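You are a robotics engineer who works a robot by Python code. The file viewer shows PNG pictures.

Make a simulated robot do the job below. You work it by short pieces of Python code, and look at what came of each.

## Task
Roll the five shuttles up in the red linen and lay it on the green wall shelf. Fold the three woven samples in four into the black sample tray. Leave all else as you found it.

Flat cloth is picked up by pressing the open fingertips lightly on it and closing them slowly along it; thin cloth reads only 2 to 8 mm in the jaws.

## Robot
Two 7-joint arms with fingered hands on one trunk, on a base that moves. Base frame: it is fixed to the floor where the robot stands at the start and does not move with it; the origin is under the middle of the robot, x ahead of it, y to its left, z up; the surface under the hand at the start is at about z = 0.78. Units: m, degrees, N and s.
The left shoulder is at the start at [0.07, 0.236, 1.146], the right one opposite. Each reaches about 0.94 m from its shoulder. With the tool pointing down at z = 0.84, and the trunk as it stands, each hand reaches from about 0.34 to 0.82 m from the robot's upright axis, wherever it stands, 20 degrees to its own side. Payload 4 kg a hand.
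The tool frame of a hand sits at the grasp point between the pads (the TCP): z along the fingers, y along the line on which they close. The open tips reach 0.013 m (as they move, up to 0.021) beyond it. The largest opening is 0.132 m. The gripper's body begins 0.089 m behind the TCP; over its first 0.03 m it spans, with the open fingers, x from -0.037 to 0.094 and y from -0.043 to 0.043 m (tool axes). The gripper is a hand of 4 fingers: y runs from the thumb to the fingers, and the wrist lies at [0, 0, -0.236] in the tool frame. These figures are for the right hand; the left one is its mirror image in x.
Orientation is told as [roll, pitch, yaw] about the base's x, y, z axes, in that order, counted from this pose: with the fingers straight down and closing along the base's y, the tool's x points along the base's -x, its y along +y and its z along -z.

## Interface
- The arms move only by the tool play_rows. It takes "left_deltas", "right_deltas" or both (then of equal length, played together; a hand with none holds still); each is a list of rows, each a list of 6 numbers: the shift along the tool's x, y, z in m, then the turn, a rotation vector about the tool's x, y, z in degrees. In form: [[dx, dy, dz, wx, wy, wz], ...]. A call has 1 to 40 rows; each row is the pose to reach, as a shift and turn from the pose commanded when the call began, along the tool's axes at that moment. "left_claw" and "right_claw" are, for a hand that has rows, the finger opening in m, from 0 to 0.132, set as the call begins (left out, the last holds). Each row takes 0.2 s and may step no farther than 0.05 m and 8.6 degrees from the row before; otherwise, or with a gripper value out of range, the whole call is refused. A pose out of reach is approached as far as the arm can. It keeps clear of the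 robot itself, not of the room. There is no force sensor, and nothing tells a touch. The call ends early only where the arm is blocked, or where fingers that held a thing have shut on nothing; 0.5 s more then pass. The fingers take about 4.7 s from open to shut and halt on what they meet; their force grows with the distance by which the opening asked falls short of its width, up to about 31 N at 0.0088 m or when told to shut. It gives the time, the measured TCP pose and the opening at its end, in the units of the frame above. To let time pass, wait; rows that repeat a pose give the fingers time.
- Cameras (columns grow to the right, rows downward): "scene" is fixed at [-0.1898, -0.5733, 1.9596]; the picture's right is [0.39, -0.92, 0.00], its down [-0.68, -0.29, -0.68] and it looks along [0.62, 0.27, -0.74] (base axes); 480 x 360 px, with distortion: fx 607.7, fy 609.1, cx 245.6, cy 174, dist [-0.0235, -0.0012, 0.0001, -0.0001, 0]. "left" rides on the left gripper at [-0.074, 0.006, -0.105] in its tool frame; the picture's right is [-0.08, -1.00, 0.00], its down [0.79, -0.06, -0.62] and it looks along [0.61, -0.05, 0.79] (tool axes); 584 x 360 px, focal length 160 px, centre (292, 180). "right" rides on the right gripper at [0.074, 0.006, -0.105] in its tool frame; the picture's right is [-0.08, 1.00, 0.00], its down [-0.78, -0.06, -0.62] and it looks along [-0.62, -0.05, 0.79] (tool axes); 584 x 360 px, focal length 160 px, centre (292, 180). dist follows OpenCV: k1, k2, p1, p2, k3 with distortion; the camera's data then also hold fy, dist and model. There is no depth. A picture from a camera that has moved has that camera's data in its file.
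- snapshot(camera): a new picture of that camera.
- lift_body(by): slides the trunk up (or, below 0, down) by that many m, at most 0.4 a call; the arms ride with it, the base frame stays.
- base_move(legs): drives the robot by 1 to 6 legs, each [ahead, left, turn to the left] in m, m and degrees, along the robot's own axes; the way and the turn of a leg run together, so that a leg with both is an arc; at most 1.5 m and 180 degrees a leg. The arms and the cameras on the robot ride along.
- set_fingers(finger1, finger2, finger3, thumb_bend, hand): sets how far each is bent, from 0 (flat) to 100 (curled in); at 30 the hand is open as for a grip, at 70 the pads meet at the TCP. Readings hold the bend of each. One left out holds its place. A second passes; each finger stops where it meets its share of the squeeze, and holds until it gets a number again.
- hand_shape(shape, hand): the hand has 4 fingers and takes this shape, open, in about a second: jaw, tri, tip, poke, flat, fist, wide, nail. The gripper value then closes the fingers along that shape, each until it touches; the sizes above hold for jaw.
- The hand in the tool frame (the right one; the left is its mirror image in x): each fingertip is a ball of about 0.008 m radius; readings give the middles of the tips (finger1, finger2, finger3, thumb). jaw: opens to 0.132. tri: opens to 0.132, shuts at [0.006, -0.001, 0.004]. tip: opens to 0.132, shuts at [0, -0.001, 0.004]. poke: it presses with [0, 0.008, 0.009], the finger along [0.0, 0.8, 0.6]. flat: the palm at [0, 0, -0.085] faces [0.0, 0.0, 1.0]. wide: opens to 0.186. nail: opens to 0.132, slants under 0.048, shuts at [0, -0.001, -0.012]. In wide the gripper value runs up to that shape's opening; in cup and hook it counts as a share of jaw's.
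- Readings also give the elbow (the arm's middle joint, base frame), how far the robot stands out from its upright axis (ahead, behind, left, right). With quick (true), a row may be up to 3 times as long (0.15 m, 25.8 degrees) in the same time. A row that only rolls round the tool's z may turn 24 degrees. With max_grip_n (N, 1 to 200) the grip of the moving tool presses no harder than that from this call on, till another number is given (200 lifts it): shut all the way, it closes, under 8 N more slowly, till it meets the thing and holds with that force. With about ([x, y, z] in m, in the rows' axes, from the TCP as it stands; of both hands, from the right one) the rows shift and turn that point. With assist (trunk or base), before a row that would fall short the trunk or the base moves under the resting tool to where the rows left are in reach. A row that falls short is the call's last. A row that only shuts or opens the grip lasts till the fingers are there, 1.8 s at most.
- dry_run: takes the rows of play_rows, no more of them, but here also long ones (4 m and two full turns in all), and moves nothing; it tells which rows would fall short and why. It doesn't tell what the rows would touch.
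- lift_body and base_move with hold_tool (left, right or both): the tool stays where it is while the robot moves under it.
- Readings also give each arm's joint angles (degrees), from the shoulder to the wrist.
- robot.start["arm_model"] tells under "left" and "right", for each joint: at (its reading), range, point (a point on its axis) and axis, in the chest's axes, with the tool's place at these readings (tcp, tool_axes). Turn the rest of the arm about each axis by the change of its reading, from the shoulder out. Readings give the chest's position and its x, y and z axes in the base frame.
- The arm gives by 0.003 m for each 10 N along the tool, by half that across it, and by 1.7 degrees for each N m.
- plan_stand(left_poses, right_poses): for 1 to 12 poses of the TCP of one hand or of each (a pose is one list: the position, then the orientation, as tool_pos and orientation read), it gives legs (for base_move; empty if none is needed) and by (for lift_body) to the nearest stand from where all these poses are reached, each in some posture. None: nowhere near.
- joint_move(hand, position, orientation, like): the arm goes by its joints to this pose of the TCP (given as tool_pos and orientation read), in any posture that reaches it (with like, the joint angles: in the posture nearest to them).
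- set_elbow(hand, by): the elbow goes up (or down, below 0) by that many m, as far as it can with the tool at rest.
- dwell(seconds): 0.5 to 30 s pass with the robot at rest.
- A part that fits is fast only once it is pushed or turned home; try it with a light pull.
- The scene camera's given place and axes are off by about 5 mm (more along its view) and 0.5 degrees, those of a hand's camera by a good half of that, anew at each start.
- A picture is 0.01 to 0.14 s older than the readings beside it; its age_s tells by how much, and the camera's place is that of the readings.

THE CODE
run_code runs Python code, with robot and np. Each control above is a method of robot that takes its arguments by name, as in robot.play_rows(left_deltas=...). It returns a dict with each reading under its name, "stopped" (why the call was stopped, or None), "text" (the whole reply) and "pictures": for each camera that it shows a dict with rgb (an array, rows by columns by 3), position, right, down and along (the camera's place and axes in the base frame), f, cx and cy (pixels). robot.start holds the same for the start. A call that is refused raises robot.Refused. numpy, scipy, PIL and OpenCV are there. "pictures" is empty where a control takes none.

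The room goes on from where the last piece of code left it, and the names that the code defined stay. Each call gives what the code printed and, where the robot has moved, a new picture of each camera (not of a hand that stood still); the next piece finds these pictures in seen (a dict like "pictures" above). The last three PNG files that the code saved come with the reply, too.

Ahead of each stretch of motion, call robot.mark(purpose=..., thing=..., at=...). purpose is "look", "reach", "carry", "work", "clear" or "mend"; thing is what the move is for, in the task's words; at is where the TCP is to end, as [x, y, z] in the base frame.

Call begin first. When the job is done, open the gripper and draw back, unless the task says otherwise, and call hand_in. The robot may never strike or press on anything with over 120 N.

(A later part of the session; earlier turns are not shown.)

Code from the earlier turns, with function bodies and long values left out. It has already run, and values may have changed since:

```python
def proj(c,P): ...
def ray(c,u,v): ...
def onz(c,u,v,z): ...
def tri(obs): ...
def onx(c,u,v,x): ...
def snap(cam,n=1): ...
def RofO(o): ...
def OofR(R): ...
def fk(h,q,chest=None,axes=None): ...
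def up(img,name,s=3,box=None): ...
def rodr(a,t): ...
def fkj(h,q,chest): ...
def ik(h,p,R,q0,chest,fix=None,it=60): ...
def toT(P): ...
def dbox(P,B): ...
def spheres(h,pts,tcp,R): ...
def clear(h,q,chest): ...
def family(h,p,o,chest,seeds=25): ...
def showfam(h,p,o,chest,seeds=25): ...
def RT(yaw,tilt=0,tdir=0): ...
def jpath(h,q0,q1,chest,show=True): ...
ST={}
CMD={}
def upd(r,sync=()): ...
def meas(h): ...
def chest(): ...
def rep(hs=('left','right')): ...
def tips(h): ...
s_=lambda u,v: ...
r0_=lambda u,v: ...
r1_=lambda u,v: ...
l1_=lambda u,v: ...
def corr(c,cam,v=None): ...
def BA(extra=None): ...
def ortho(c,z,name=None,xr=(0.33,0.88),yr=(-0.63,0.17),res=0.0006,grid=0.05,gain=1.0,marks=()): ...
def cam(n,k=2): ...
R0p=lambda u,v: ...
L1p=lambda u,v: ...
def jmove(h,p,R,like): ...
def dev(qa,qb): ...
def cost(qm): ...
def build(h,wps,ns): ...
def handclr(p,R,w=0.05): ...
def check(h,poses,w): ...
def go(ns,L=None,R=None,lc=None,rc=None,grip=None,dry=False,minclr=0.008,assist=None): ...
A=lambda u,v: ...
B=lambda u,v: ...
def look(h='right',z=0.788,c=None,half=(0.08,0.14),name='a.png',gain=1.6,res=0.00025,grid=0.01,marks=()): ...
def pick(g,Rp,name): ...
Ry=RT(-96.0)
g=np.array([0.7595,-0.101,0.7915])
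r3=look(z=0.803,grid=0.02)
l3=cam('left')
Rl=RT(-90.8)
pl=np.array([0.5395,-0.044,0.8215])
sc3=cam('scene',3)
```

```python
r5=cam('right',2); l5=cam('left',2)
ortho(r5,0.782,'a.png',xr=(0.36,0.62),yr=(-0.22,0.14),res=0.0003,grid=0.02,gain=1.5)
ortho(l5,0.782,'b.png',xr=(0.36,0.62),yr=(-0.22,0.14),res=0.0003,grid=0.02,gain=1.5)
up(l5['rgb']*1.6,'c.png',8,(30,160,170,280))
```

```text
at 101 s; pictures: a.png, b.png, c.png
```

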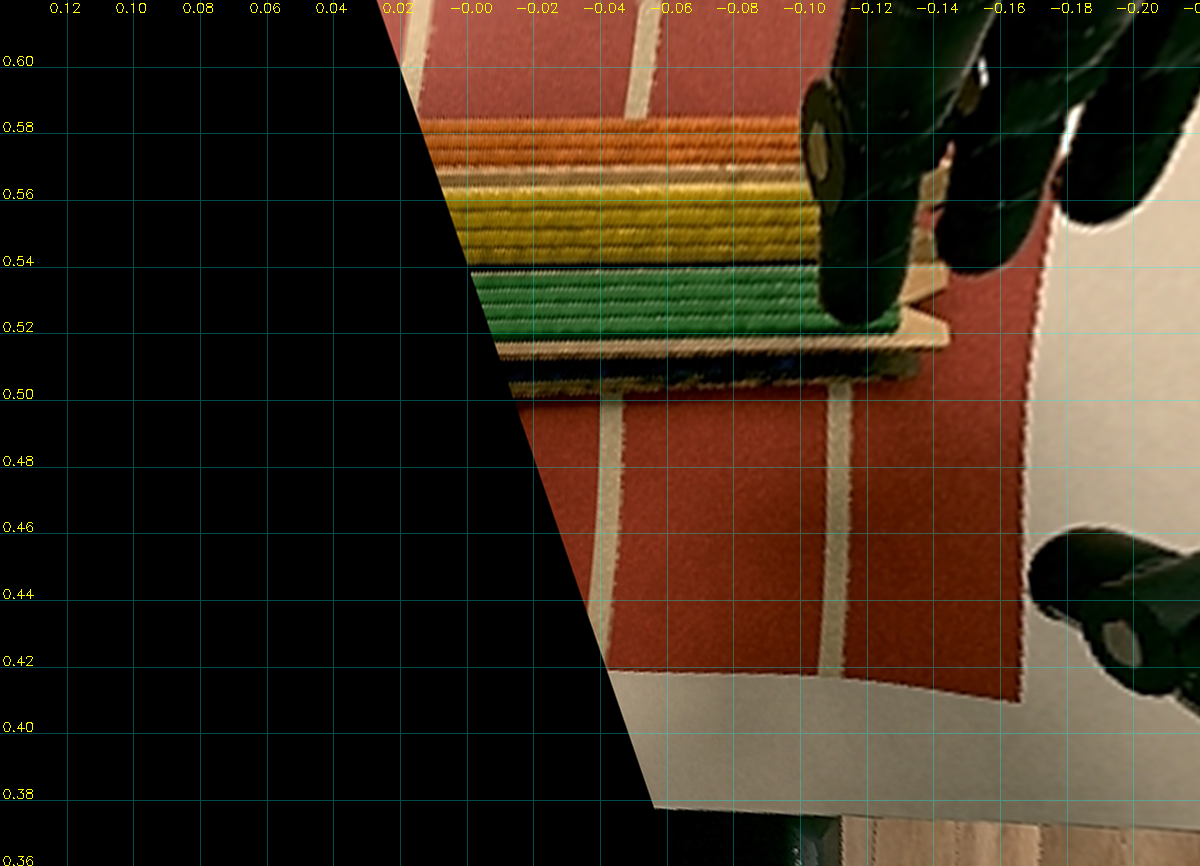

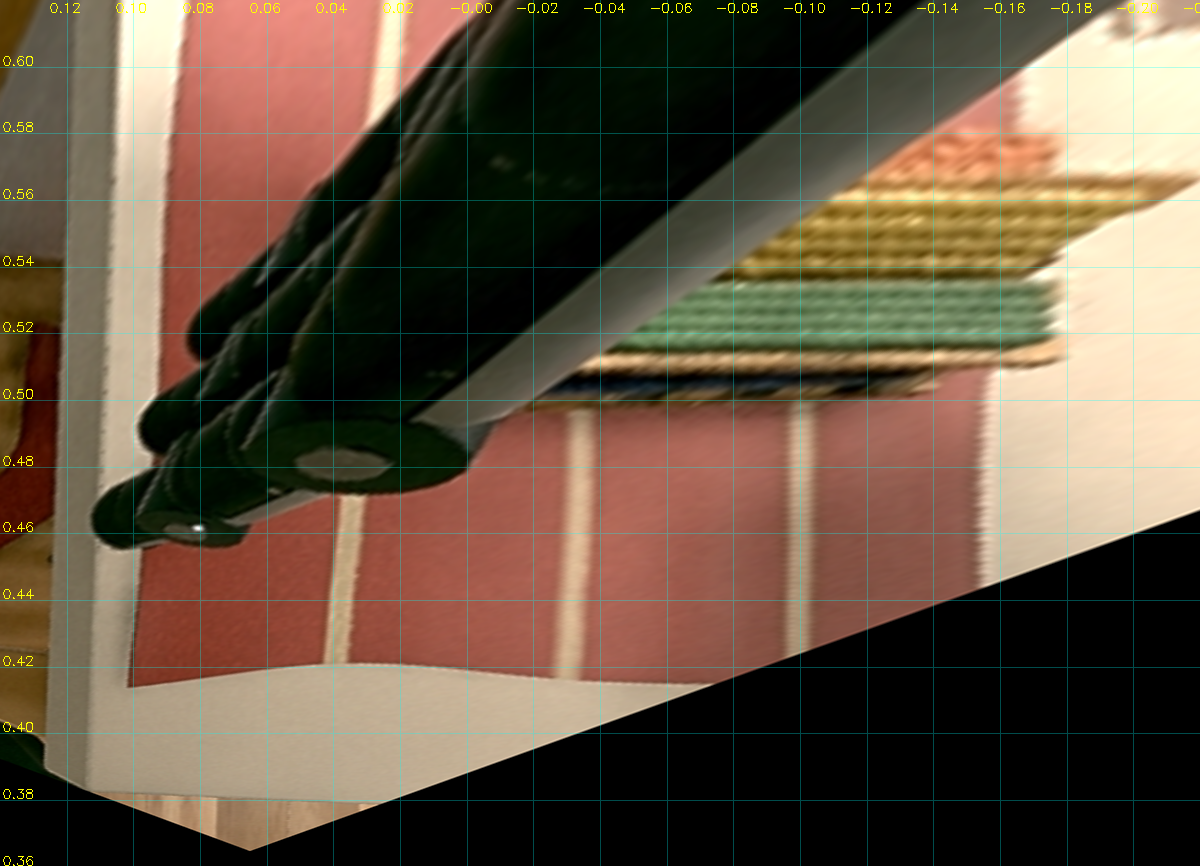

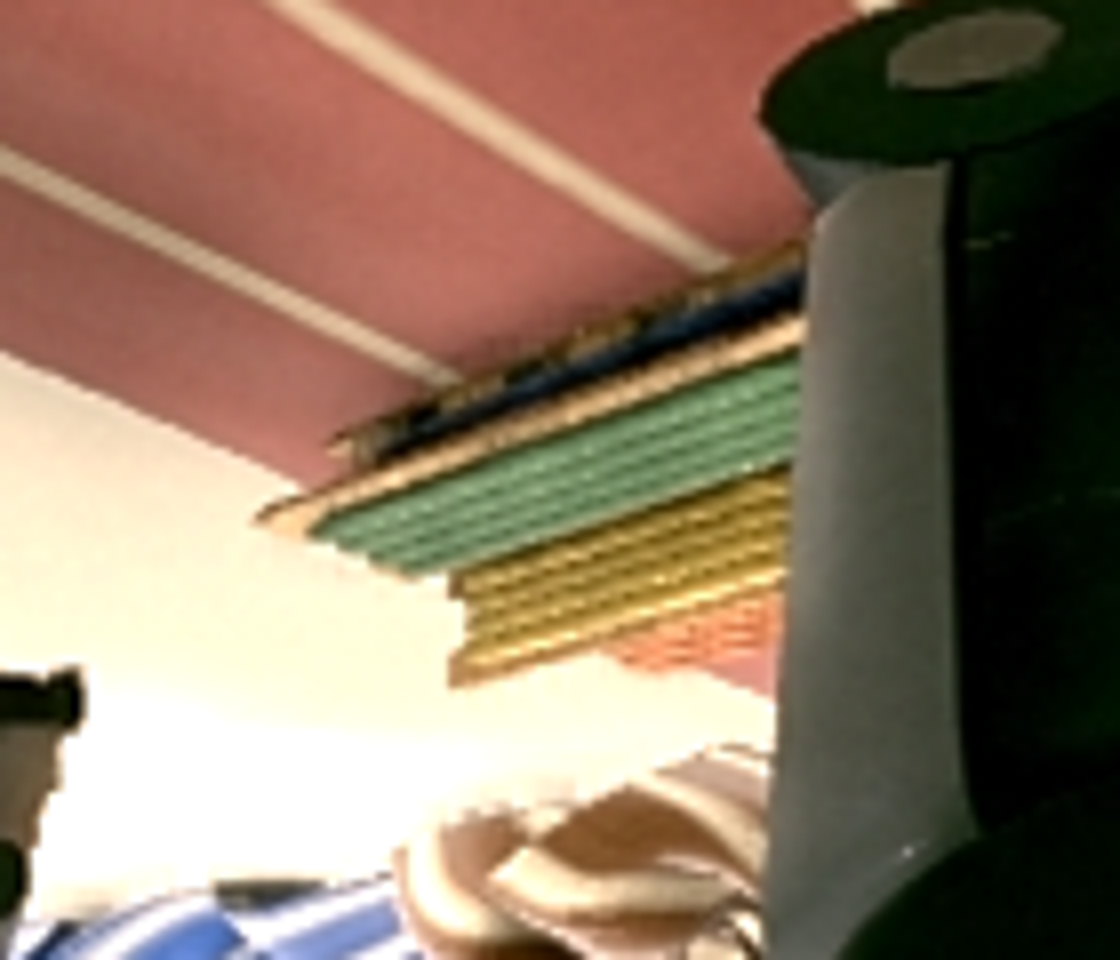

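```python
RR0=RT(0); RL0=RT(180)
robot.mark(purpose='reach',thing='red linen',at=[0.426,-0.125,0.795])
go([9,5],L=[([0.44,0.10,0.82],RT(174,1)),([0.431,0.060,0.803],RL0)],R=[([0.432,-0.128,0.822],RT(-14,2)),([0.426,-0.125,0.803],RR0)],lc=0.05,rc=0.05)
def look2(c,half=(0.1,0.17),z=0.782,gain=1.5,res=0.0003,grid=0.02):
    out={}
    for h,n in(('right','a.png'),('left','b.png')):
        im=cam(h,2); out[h]=im
        ortho(im,z,n,xr=(c[0]-half[0],c[0]+half[0]),yr=(c[1]-half[1],c[1]+half[1]),res=res,grid=grid,gain=gain,marks=list(tips(h)))
    return out
V=look2([0.47,-0.035])
```

```text
left n 14 step 0.017 2.9 min clr arm/shelf,arm/wall,hand/shelf,hand/wall [0.102 0.291 0.225 0.264] ikfail [] q_end [  -8.    6.  -28.  118.    4. -108.  -64.]
  right n 14 step 0.007 8.3 min clr arm/shelf,arm/wall,hand/shelf,hand/wall [0.118 0.326 0.196 0.302] ikfail [] q_end [ -13.   -2.  -17.  119.  -19. -109.  -56.]
left p [0.4312 0.0595 0.8031] o [-0.2, -0.1, -179.9] err [ 0.2 -0.5  0.1] [0.2 0.1 0.1] w 0.0496 q [  -8    6  -28  118    3 -108  -64] clr [0.139 0.357]
right p [ 0.4256 -0.1248  0.8031] o [-0.1, 0.0, 0.0] err [-0.4  0.2  0.1] [-0.1 -0.  -0. ] w 0.049 q [ -13   -2  -18  119  -19 -108  -55] clr [0.138 0.357]
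t 104.4 base [0.0751, -0.0293, 0.1] chest [0.0746, -0.0294, 1.3059]
at 104 s; pictures: scene, right, left, a.png, b.png
```

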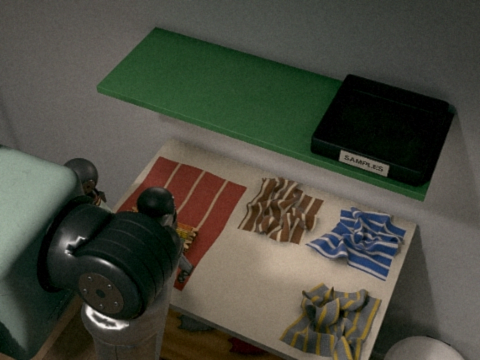

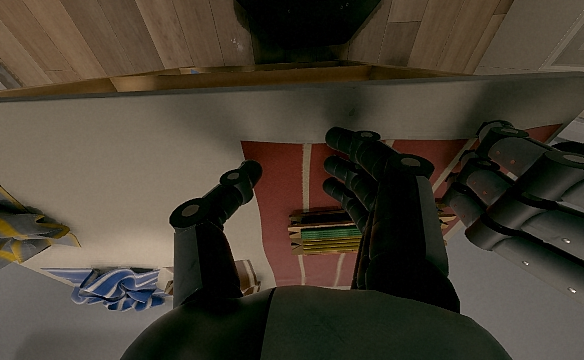

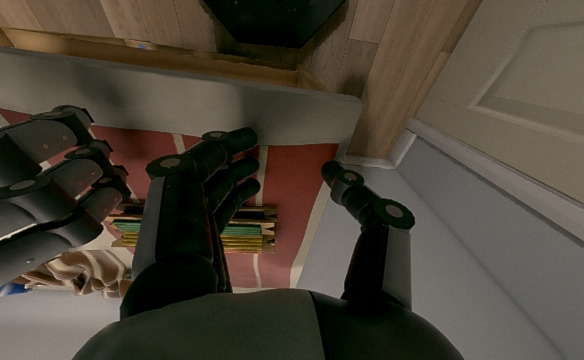

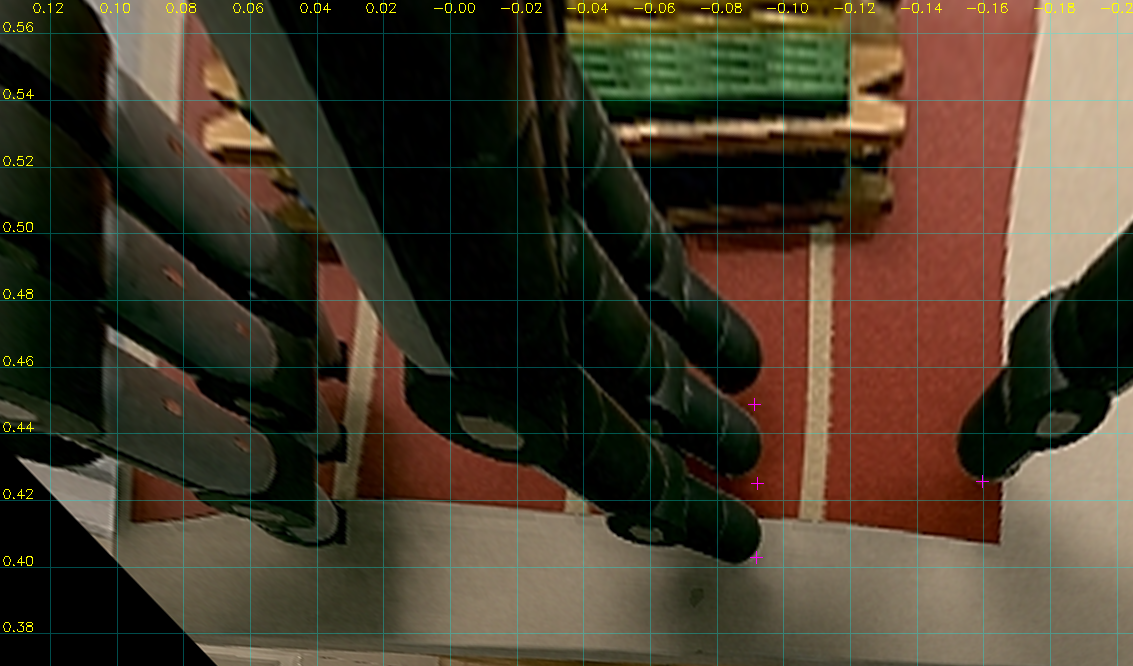

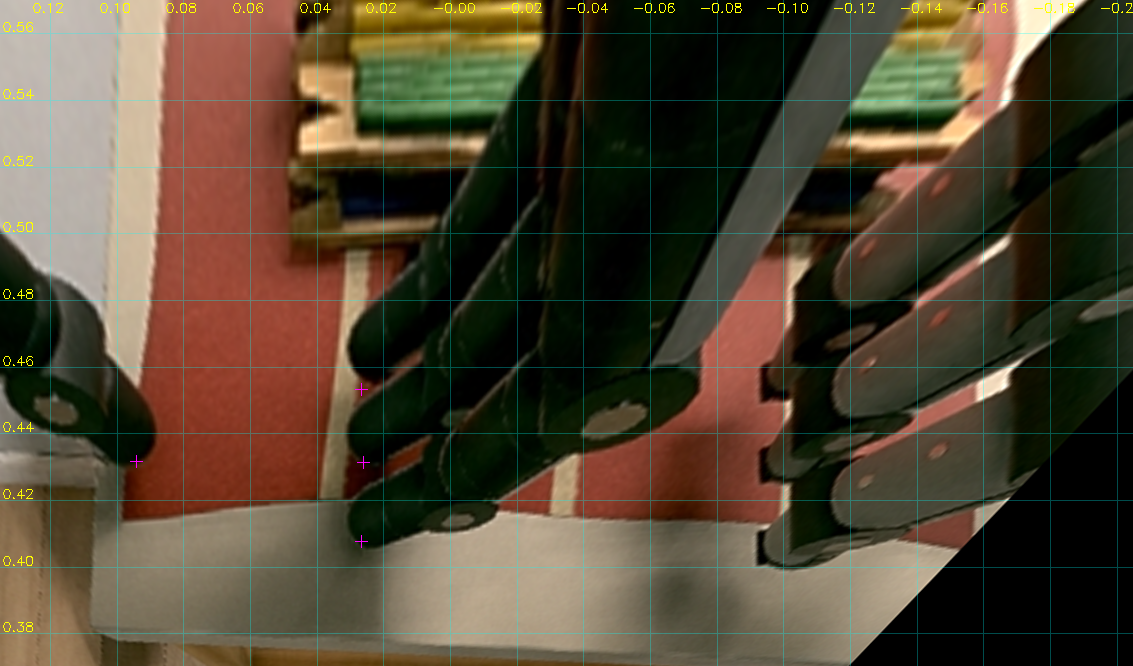

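```python
gL=np.array([0.431,0.058,0.7938]); gR=np.array([0.425,-0.125,0.7938])
go([4],L=[(gL,RL0)],R=[(gR,RR0)])
for h in('left','right'): print(h,ST[h+'_fingertips'])
```

```text
left n 4 step 0.003 0.0 min clr arm/shelf,arm/wall,hand/shelf,hand/wall [0.139 0.356 0.265 0.364] ikfail [] q_end [  -8.    5.  -28.  116.    3. -107.  -64.]
  right n 4 step 0.003 0.0 min clr arm/shelf,arm/wall,hand/shelf,hand/wall [0.137 0.355 0.264 0.363] ikfail [] q_end [ -13.   -2.  -17.  118.  -19. -107.  -55.]
left p [0.4314 0.0582 0.7941] o [-0.1, 0.0, -179.9] err [0.4 0.2 0.3] [0.1 0.  0.1] w 0.0498 q [  -8    6  -28  116    3 -107  -64] clr [0.143 0.357]
right p [ 0.4245 -0.1249  0.7939] o [-0.1, 0.0, 0.0] err [-0.5  0.1  0.1] [-0.1  0.   0. ] w 0.0491 q [ -13   -2  -18  118  -19 -107  -55] clr [0.143 0.358]
t 106.1 base [0.0751, -0.0293, 0.1] chest [0.0744, -0.0293, 1.3059]
left [[-0.0235, 0.0327, 0.0051], [0.0002, 0.0334, 0.0052], [0.022, 0.033, 0.0049], [0.0005, -0.0347, 0.0042]]
right [[0.0228, 0.0329, 0.0065], [0.0006, 0.0328, 0.0045], [-0.0232, 0.0335, 0.005], [-0.0001, -0.0347, 0.0037]]
at 106 s; pictures: scene, right, left
```

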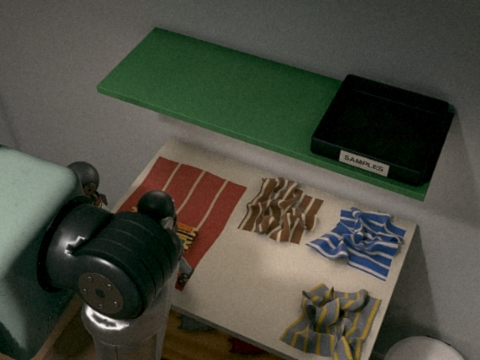

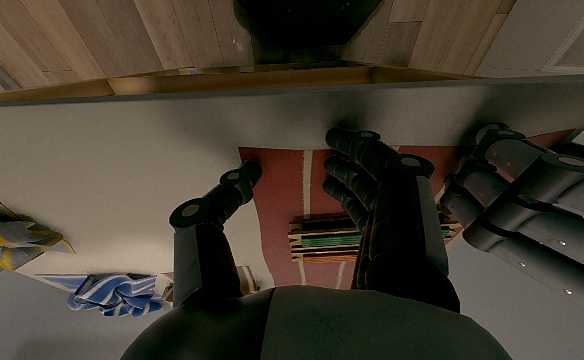

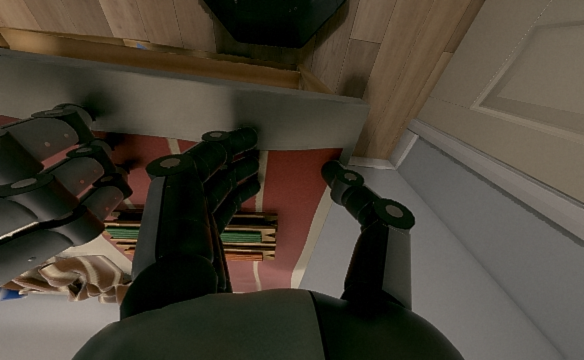

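```python
gL[2]=0.7915; gR[2]=0.7915
go([2],L=[(gL,RL0)],R=[(gR,RR0)])
for h in('left','right'): print(h,ST[h+'_fingertips'])
def zoom2(box=(190,90,400,250),s=4,gain=1.9,name='c.png'):
    ims=[np.clip(cam(h,1)['rgb']*gain,0,255).astype(np.uint8)[box[1]:box[3],box[0]:box[2]][::-1,::-1] for h in('left','right')]
    up(np.hstack(ims),name,s)
zoom2()
```

```text
left n 2 step 0.001 0.0 min clr arm/shelf,arm/wall,hand/shelf,hand/wall [0.143 0.356 0.273 0.364] ikfail [] q_end [  -8.    5.  -28.  116.    3. -106.  -64.]
  right n 2 step 0.001 0.0 min clr arm/shelf,arm/wall,hand/shelf,hand/wall [0.142 0.355 0.272 0.364] ikfail [] q_end [ -13.   -2.  -17.  117.  -19. -107.  -55.]
left p [0.4316 0.0582 0.7936] o [0.2, 0.2, -179.9] err [0.6 0.2 2.1] [-0.2 -0.2  0.1] w 0.05 q [  -8    5  -28  116    3 -106  -64] clr [0.144 0.358]
right p [ 0.4246 -0.1245  0.7936] o [-0.1, 0.0, -0.1] err [-0.4  0.5  2.1] [-0.1  0.  -0.1] w 0.0494 q [ -13   -1  -18  118  -19 -107  -54] clr [0.144 0.358]
t 106.9 base [0.0751, -0.0293, 0.1] chest [0.0733, -0.0291, 1.3062]
left [[-0.0235, 0.0327, 0.0051], [0.0002, 0.0334, 0.0052], [0.022, 0.033, 0.0049], [-0.0003, -0.035, 0.0037]]
right [[0.0228, 0.0329, 0.0065], [0.0006, 0.0328, 0.0045], [-0.0232, 0.0335, 0.005], [-0.0001, -0.0347, 0.0037]]
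at 107 s; pictures: scene, c.png
```

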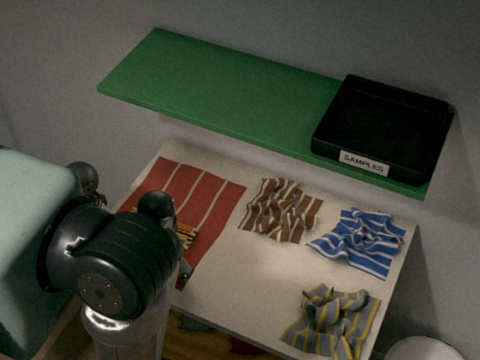

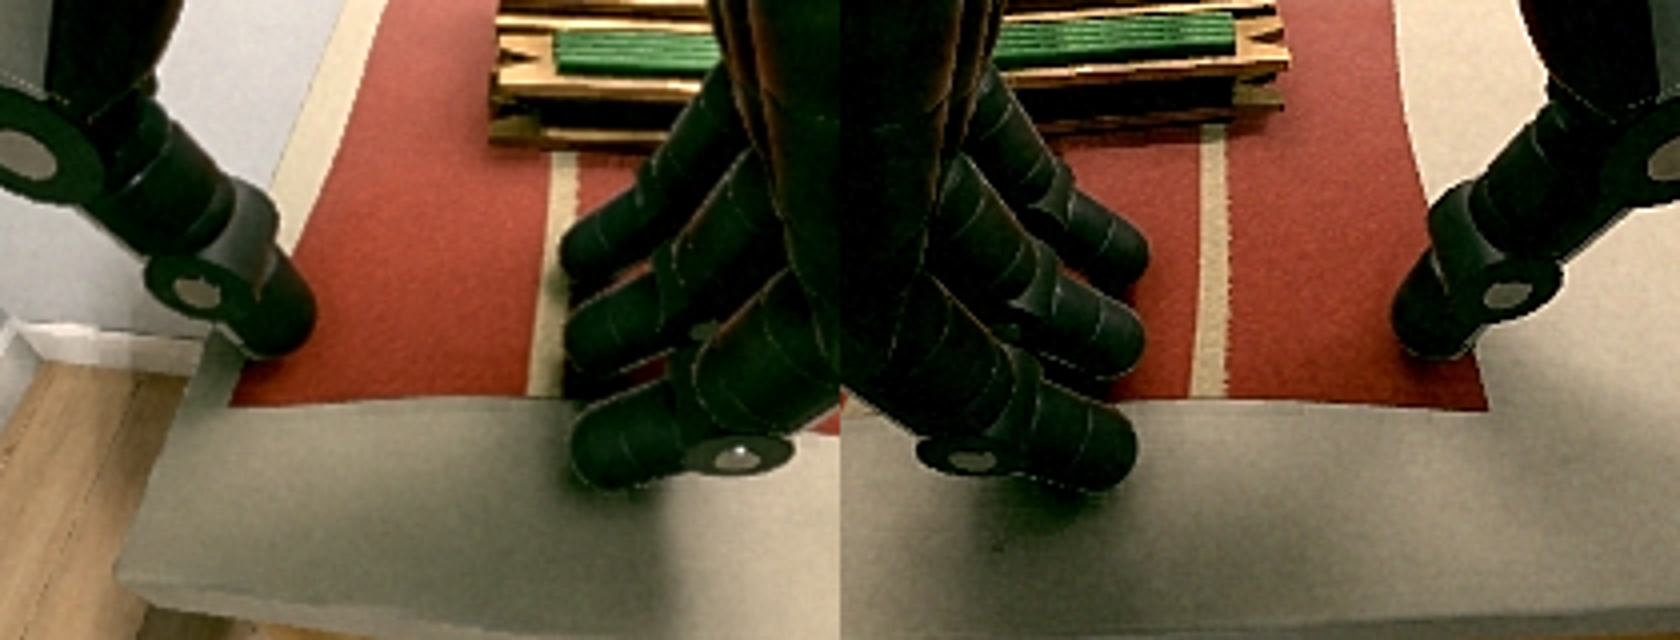

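```python
robot.mark(purpose='reach',thing='red linen',at=[0.425,-0.106,0.793])
def lin(h,p,R,n):
    p0=CMD[h][0]; return [(p0+(np.array(p)-p0)*(i+1)/n,R) for i in range(n)]
gL2=gL+[0,-0.019,0.0004]; gR2=gR+[0,0.019,0.0004]
go([1]*9+[2],L=lin('left',gL2,RL0,9)+[None],R=lin('right',gR2,RR0,9)+[None],lc=0.0,rc=0.0,grip=10)
for h in('left','right'): print(h,ST[h+'_fingertips'])
zoom2()
```

```text
left n 11 step 0.002 0.0 min clr arm/shelf,arm/wall,hand/shelf,hand/wall [0.143 0.355 0.273 0.364] ikfail [] q_end [  -7.    5.  -31.  115.    3. -106.  -61.]
  right n 11 step 0.002 0.0 min clr arm/shelf,arm/wall,hand/shelf,hand/wall [0.143 0.356 0.273 0.364] ikfail [] q_end [ -11.   -2.  -20.  116.  -19. -107.  -52.]
left p [0.4316 0.0371 0.7941] o [0.2, 0.4, 179.9] err [ 0.6 -1.9  2.2] [-0.2 -0.4 -0.1] w 0.0 q [  -7    5  -31  115    2 -106  -61] clr [0.144 0.357]
right p [ 0.4254 -0.1057  0.7942] o [0.1, -0.2, 0.0] err [0.4 0.3 2.3] [ 0.1 -0.2  0. ] w 0.0 q [ -11   -1  -21  116  -19 -107  -52] clr [0.144 0.358]
t 109.6 base [0.0751, -0.0294, 0.1] chest [0.0732, -0.0298, 1.3059]
left [[-0.0232, -0.0008, 0.0048], [-0.0007, 0.0078, 0.0064], [0.023, 0.0092, 0.0058], [0.0, -0.0108, 0.0041]]
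right [[0.0229, -0.0018, 0.0044], [0.0001, 0.0097, 0.0061], [-0.0235, 0.0013, 0.0058], [0.0007, -0.0067, 0.0037]]
at 110 s; pictures: scene, right, left, c.png
```

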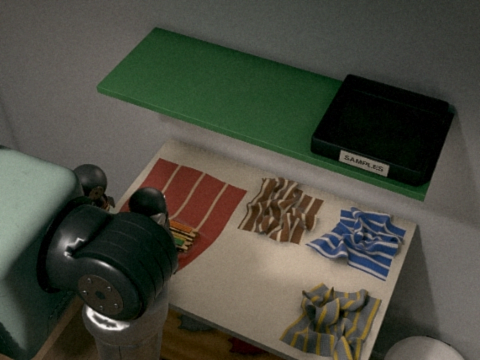

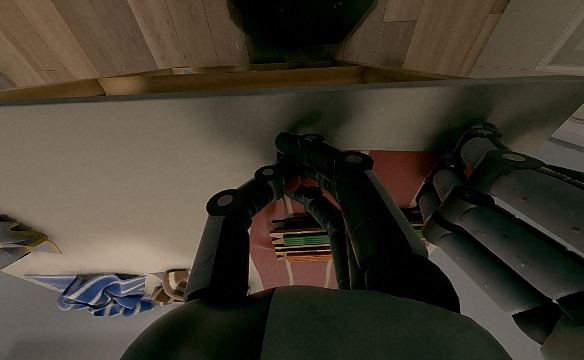

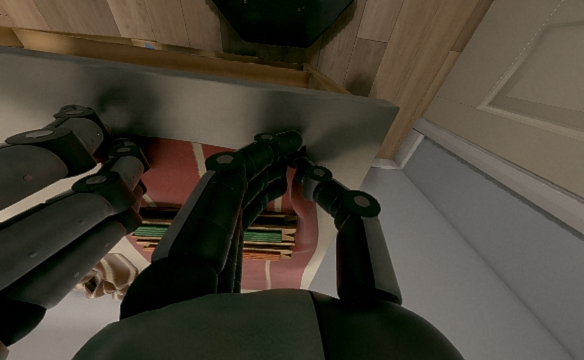

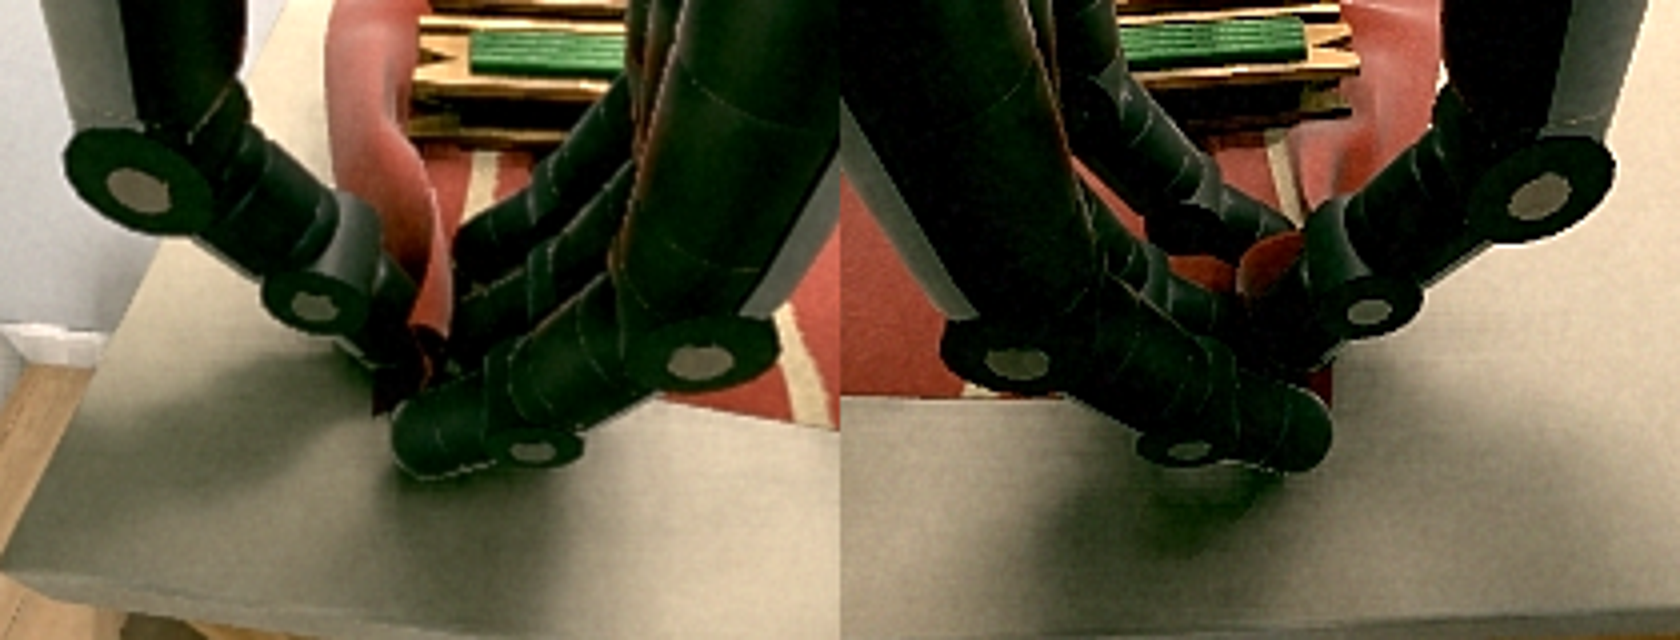

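```python
robot.mark(purpose='work',thing='red linen',at=[0.555,-0.11,0.832])
go([5],L=[([0.443,0.037,0.824],RT(180,3))],R=[([0.438,-0.106,0.824],RT(0,3))])
for h in('left','right'): print(h,ST[h+'_fingertips'])
zoom2(box=(150,90,440,290),s=3)
```

```text
left n 5 step 0.010 0.9 min clr arm/shelf,arm/wall,hand/shelf,hand/wall [0.129 0.348 0.24  0.352] ikfail [] q_end [  -4.    6.  -32.  118.    2. -109.  -59.]
  right n 5 step 0.010 0.9 min clr arm/shelf,arm/wall,hand/shelf,hand/wall [0.129 0.348 0.24  0.352] ikfail [] q_end [ -10.   -2.  -21.  120.  -19. -110.  -52.]
left p [0.4432 0.0376 0.8232] o [0.0, 2.9, 179.9] err [ 0.2  0.6 -0.8] [ 0.   0.1 -0.1] w 0.0 q [  -5    6  -32  119    2 -109  -59] clr [0.13  0.349]
right p [ 0.4378 -0.1054  0.8248] o [0.1, -2.8, 0.0] err [-0.2  0.6  0.8] [0.1 0.2 0. ] w 0.0 q [ -10   -2  -21  120  -19 -110  -52] clr [0.129 0.349]
t 111.4 base [0.0751, -0.0293, 0.1] chest [0.0747, -0.0291, 1.306]
left [[-0.0228, -0.0059, 0.0032], [0.0, 0.0106, 0.0076], [0.023, 0.0016, 0.0031], [0.0, -0.0052, 0.0031]]
right [[0.0227, -0.0044, 0.0032], [0.0001, 0.0097, 0.0061], [-0.0224, -0.0044, 0.0037], [0.0001, -0.0063, 0.0033]]
at 112 s; pictures: scene, right, left, c.png
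```

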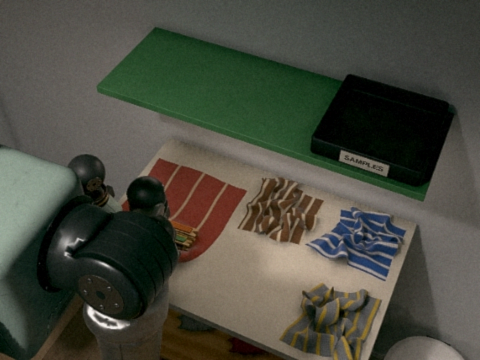

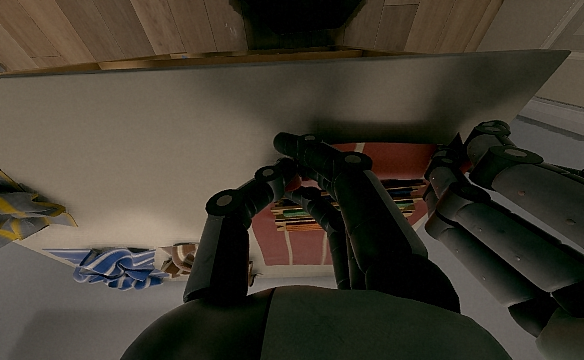

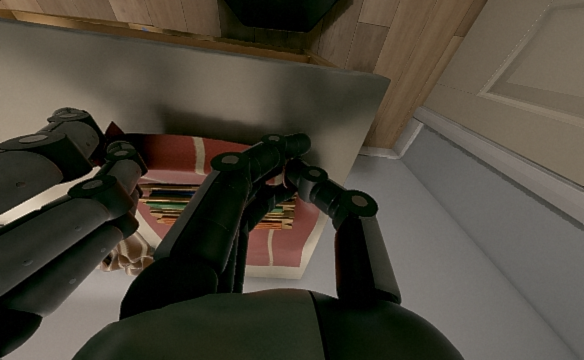

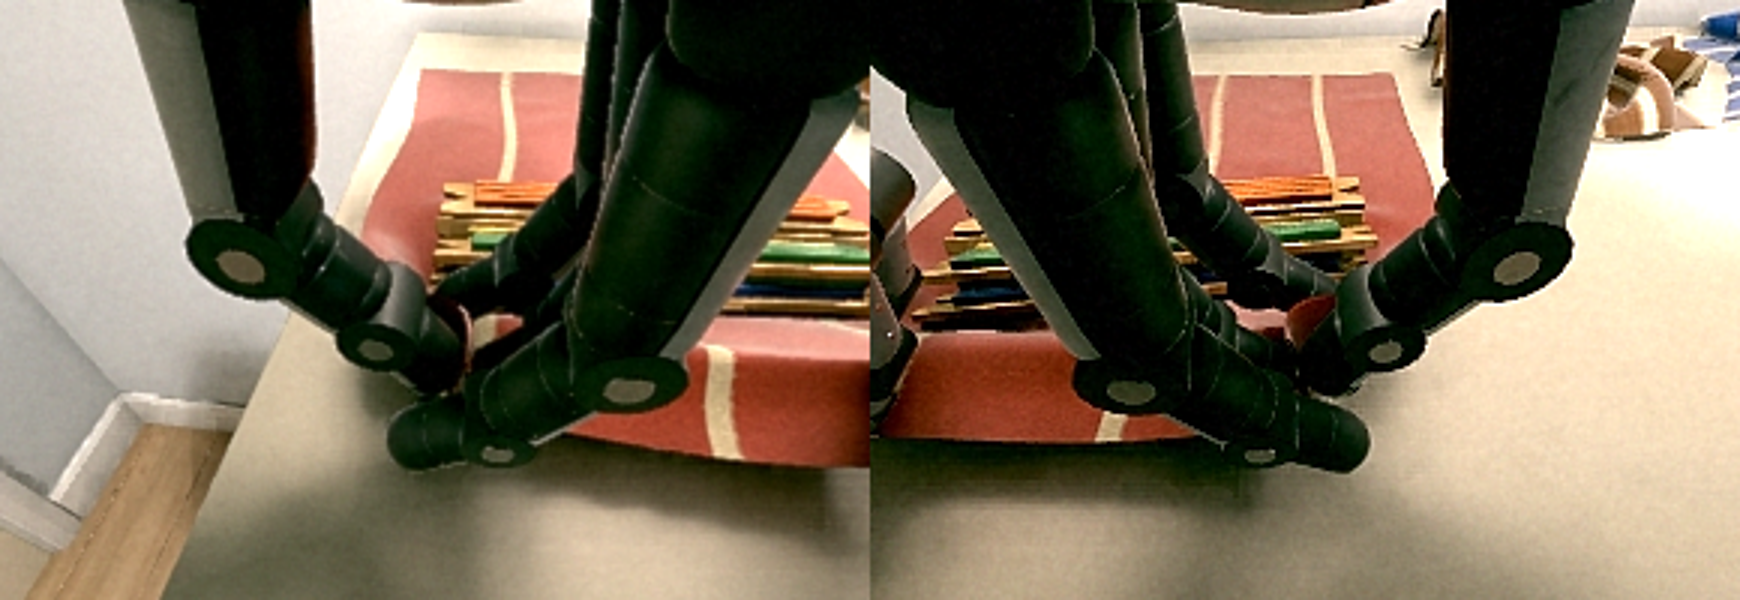

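```python
s4=cam('scene',4); up(s4['rgb']*1.7,'a.png',8,(130,150,270,290))
V={h:cam(h,2) for h in('left','right')}
up(np.clip(V['left']['rgb']*1.9,0,255)[::-1,::-1],'b.png',5,(240,60,540,270)); up(np.clip(V['right']['rgb']*1.9,0,255)[::-1,::-1],'c.png',5,(60,60,360,270))
```

```text
at 112 s; pictures: a.png, b.png, c.png
```

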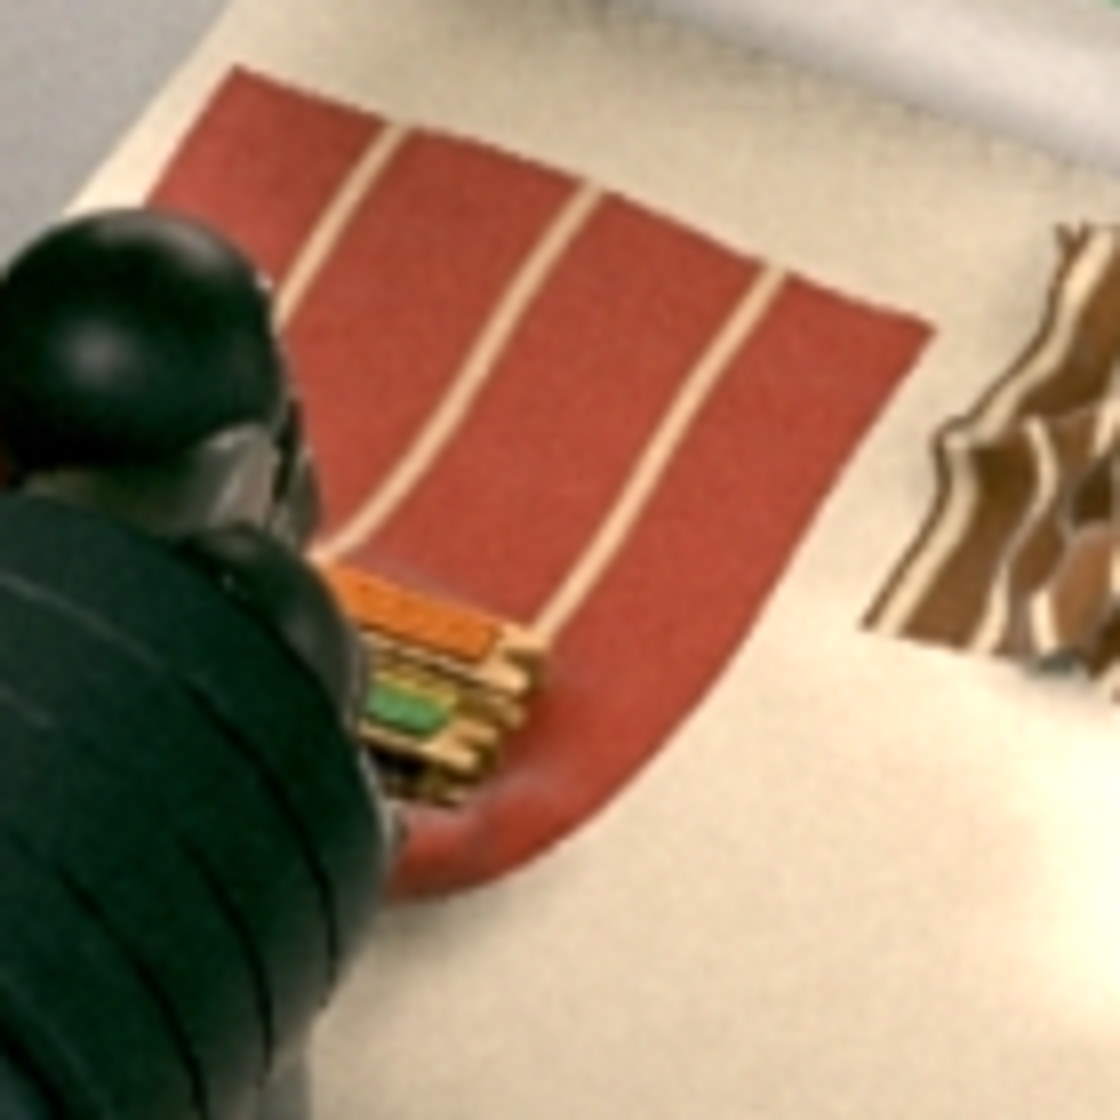

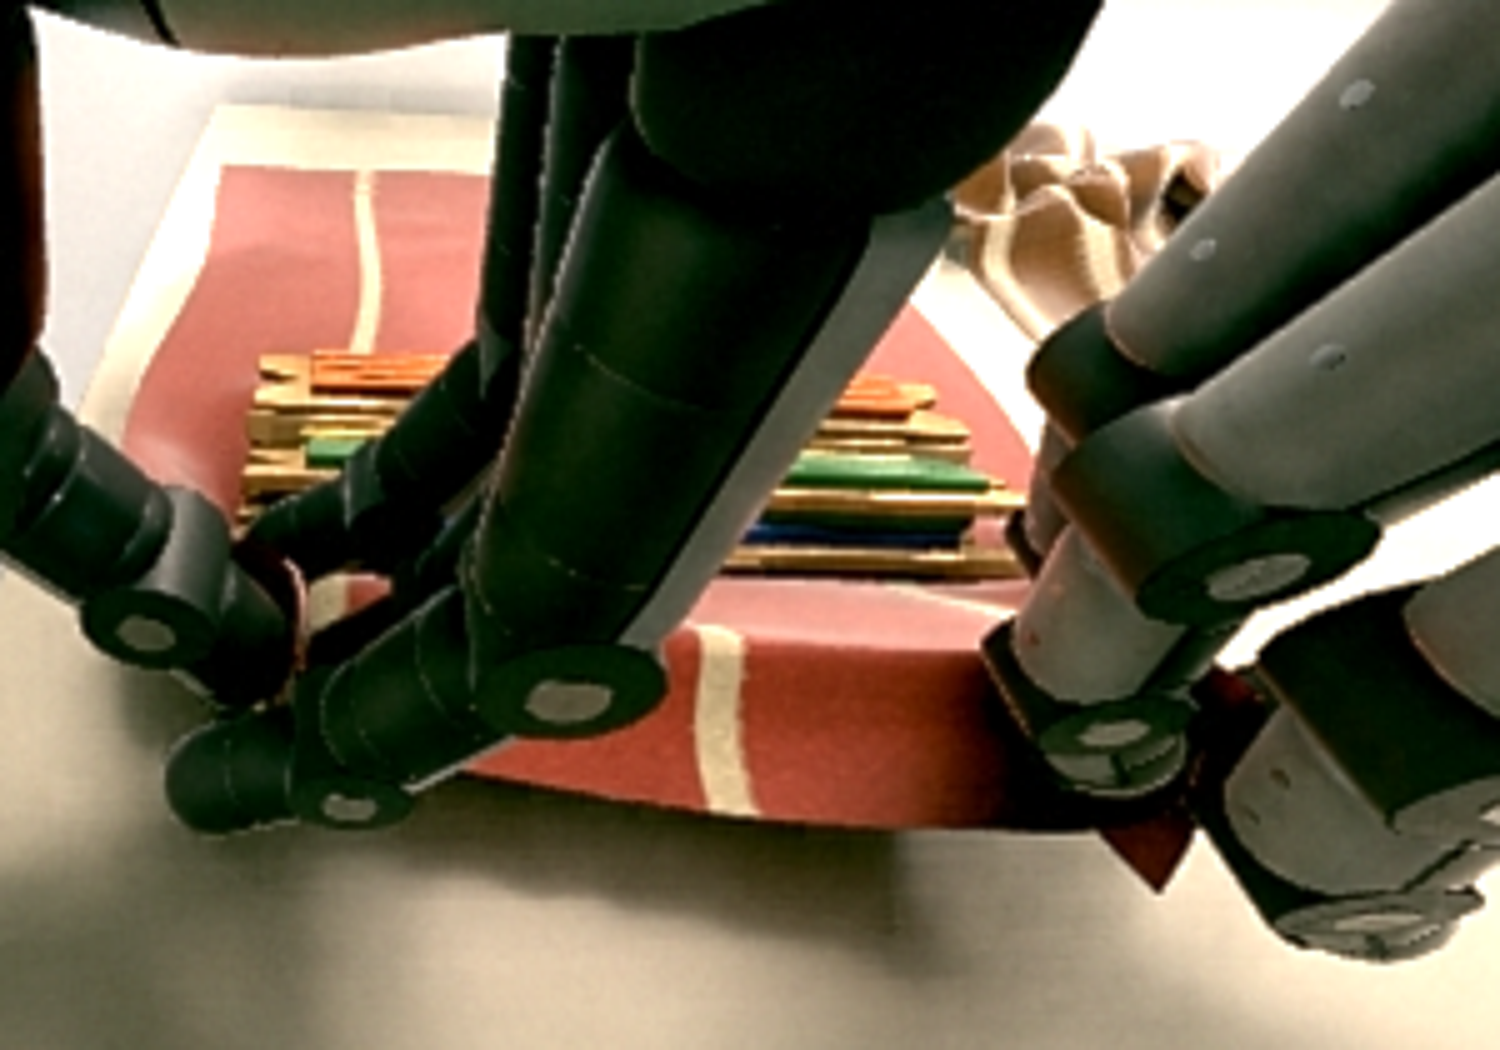

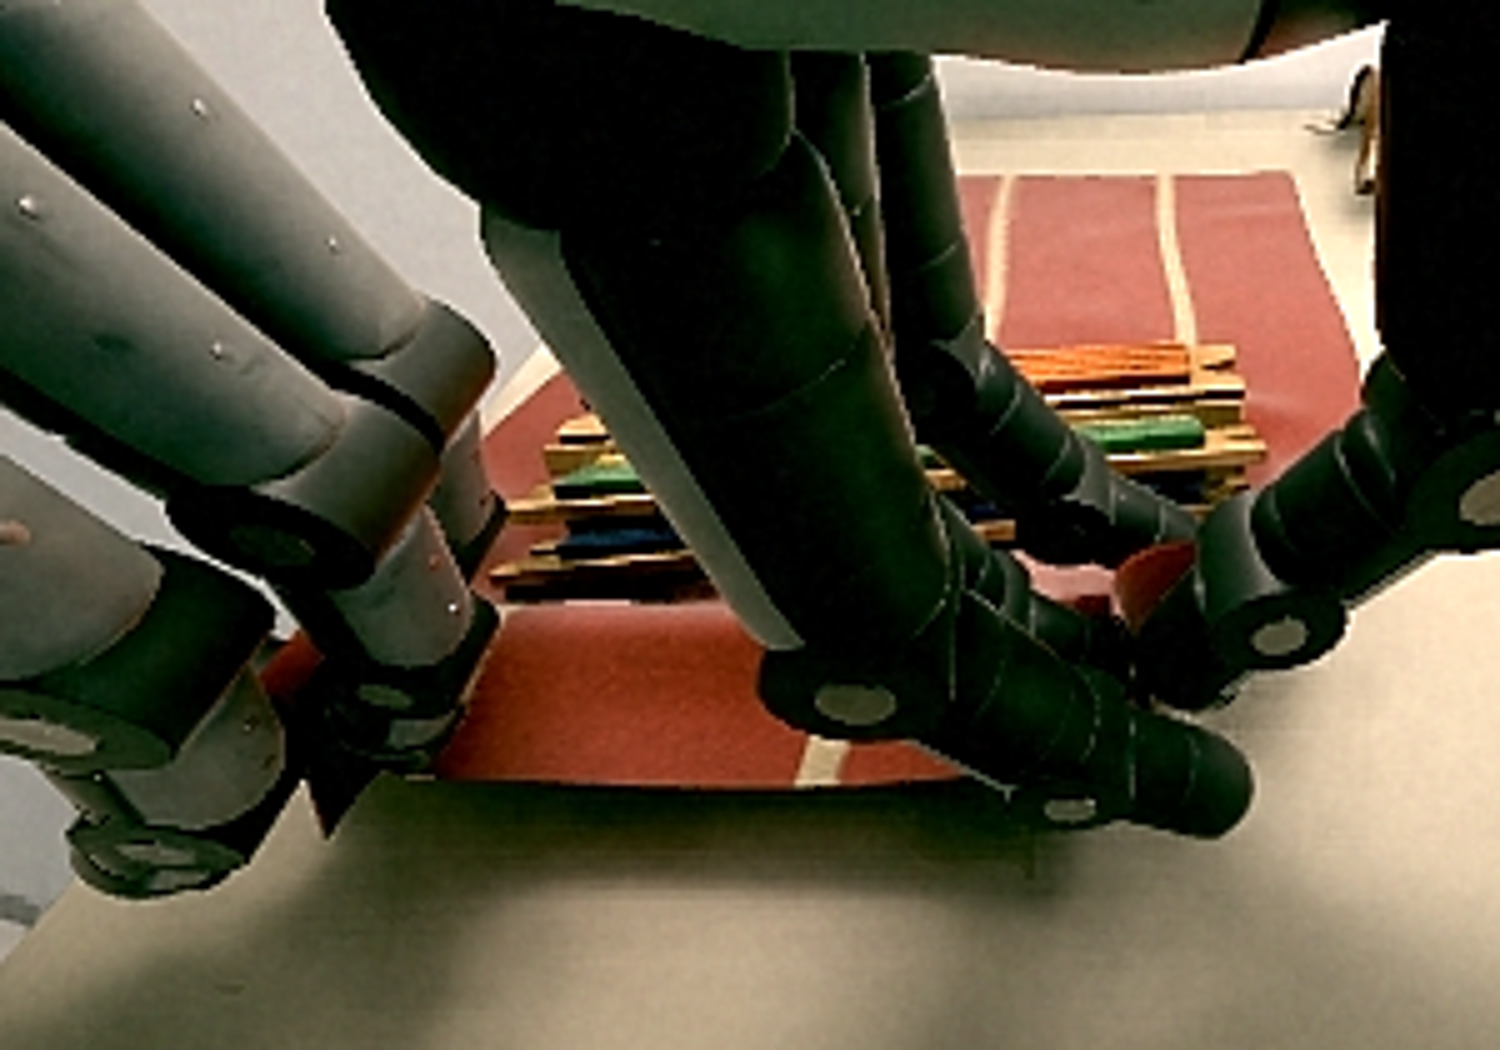

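```python
def fl(c,box,s,U,V_): return (c,584-(box[0]+U/s),360-(box[1]+V_/s))
Lf=lambda U,V_:fl(V['left'],(240,60),5,U,V_); Rf=lambda U,V_:fl(V['right'],(60,60),5,U,V_)
for n,a,b in [('green NL',Lf(243,480),Rf(505,512)),('green NR',Lf(1030,497),Rf(1265,450)),('orange FR',Lf(933,385),Rf(1234,345)),('orange FL',Lf(261,355),Rf(572,420)),('yellow R',Lf(968,425),Rf(1242,378)),('corner R',Lf(1160,890),Rf(1160,700))]:
    p,e=tri([a,b]); print(n,p.round(4),np.round(e,4))
ortho(s4,0.782,'a.png',xr=(0.35,0.85),yr=(-0.3,0.2),res=0.0005,gain=1.4)
```

```text
green NL [0.5106 0.0467 0.7987] [0.0007 0.0007]
green NR [ 0.5184 -0.1356  0.7983] [0.0002 0.0002]
orange FR [ 0.563  -0.1339  0.7997] [0.0011 0.0011]
orange FL [0.5483 0.0452 0.8029] [0.004 0.004]
yellow R [ 0.5447 -0.1335  0.8006] [0.0014 0.0014]
corner R [ 0.4293 -0.1013  0.8074] [0.0089 0.0089]
at 112 s; pictures: a.png
```

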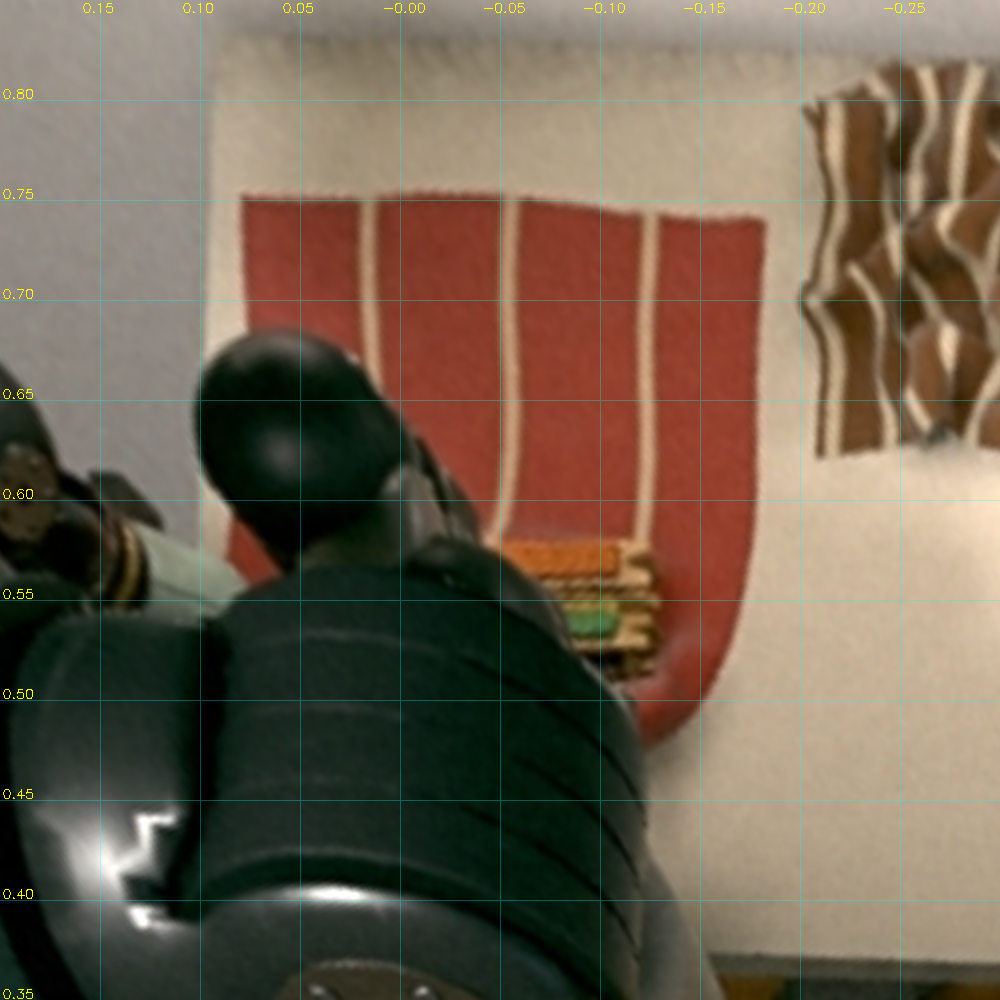

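```python
arc=[(0.474,0.846,8),(0.512,0.851,8),(0.550,0.838,5)]
go([3,3,4],L=[([x+0.001,0.036,z],RT(180,t)) for x,z,t in arc],R=[([x,-0.109,z],RT(0,t)) for x,z,t in arc])
def views(bl=(240,60,540,290),br=(60,60,360,290),s=4,gain=1.9,sbox=(130,150,270,290)):
    global V,s4
    s4=cam('scene',3); up(s4['rgb']*1.6,'a.png',1000/(sbox[2]-sbox[0]),sbox)
    V={h:cam(h,1) for h in('left','right')}
    up(np.clip(V['left']['rgb']*gain,0,255)[::-1,::-1],'b.png',s,bl); up(np.clip(V['right']['rgb']*gain,0,255)[::-1,::-1],'c.png',s,br)
views()
```

```text
left n 10 step 0.016 2.4 min clr arm/shelf,arm/wall,hand/shelf,hand/wall [0.035 0.243 0.187 0.244] ikfail [] q_end [   8.   -1.  -26.  104.    1. -108.  -65.]
  right n 10 step 0.018 2.4 min clr arm/shelf,arm/wall,hand/shelf,hand/wall [0.032 0.239 0.186 0.239] ikfail [] q_end [   6.   -6.  -15.  105.  -18. -109.  -57.]
left p [0.5512 0.0366 0.8377] o [0.2, 5.3, 180.0] err [ 0.2  0.6 -0.3] [-0.2 -0.3 -0. ] w 0.0 q [   8   -1  -25  105    0 -108  -65] clr [0.036 0.245]
right p [ 0.5498 -0.1086  0.8379] o [-0.1, -4.9, 0.0] err [-0.2  0.4 -0.1] [-0.1  0.1 -0. ] w 0.0 q [   5   -6  -16  106  -18 -109  -57] clr [0.032 0.241]
t 114.0 base [0.0751, -0.0293, 0.1] chest [0.0758, -0.0293, 1.3061]
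at 115 s; pictures: scene, right, left, a.png, b.png, c.png
```

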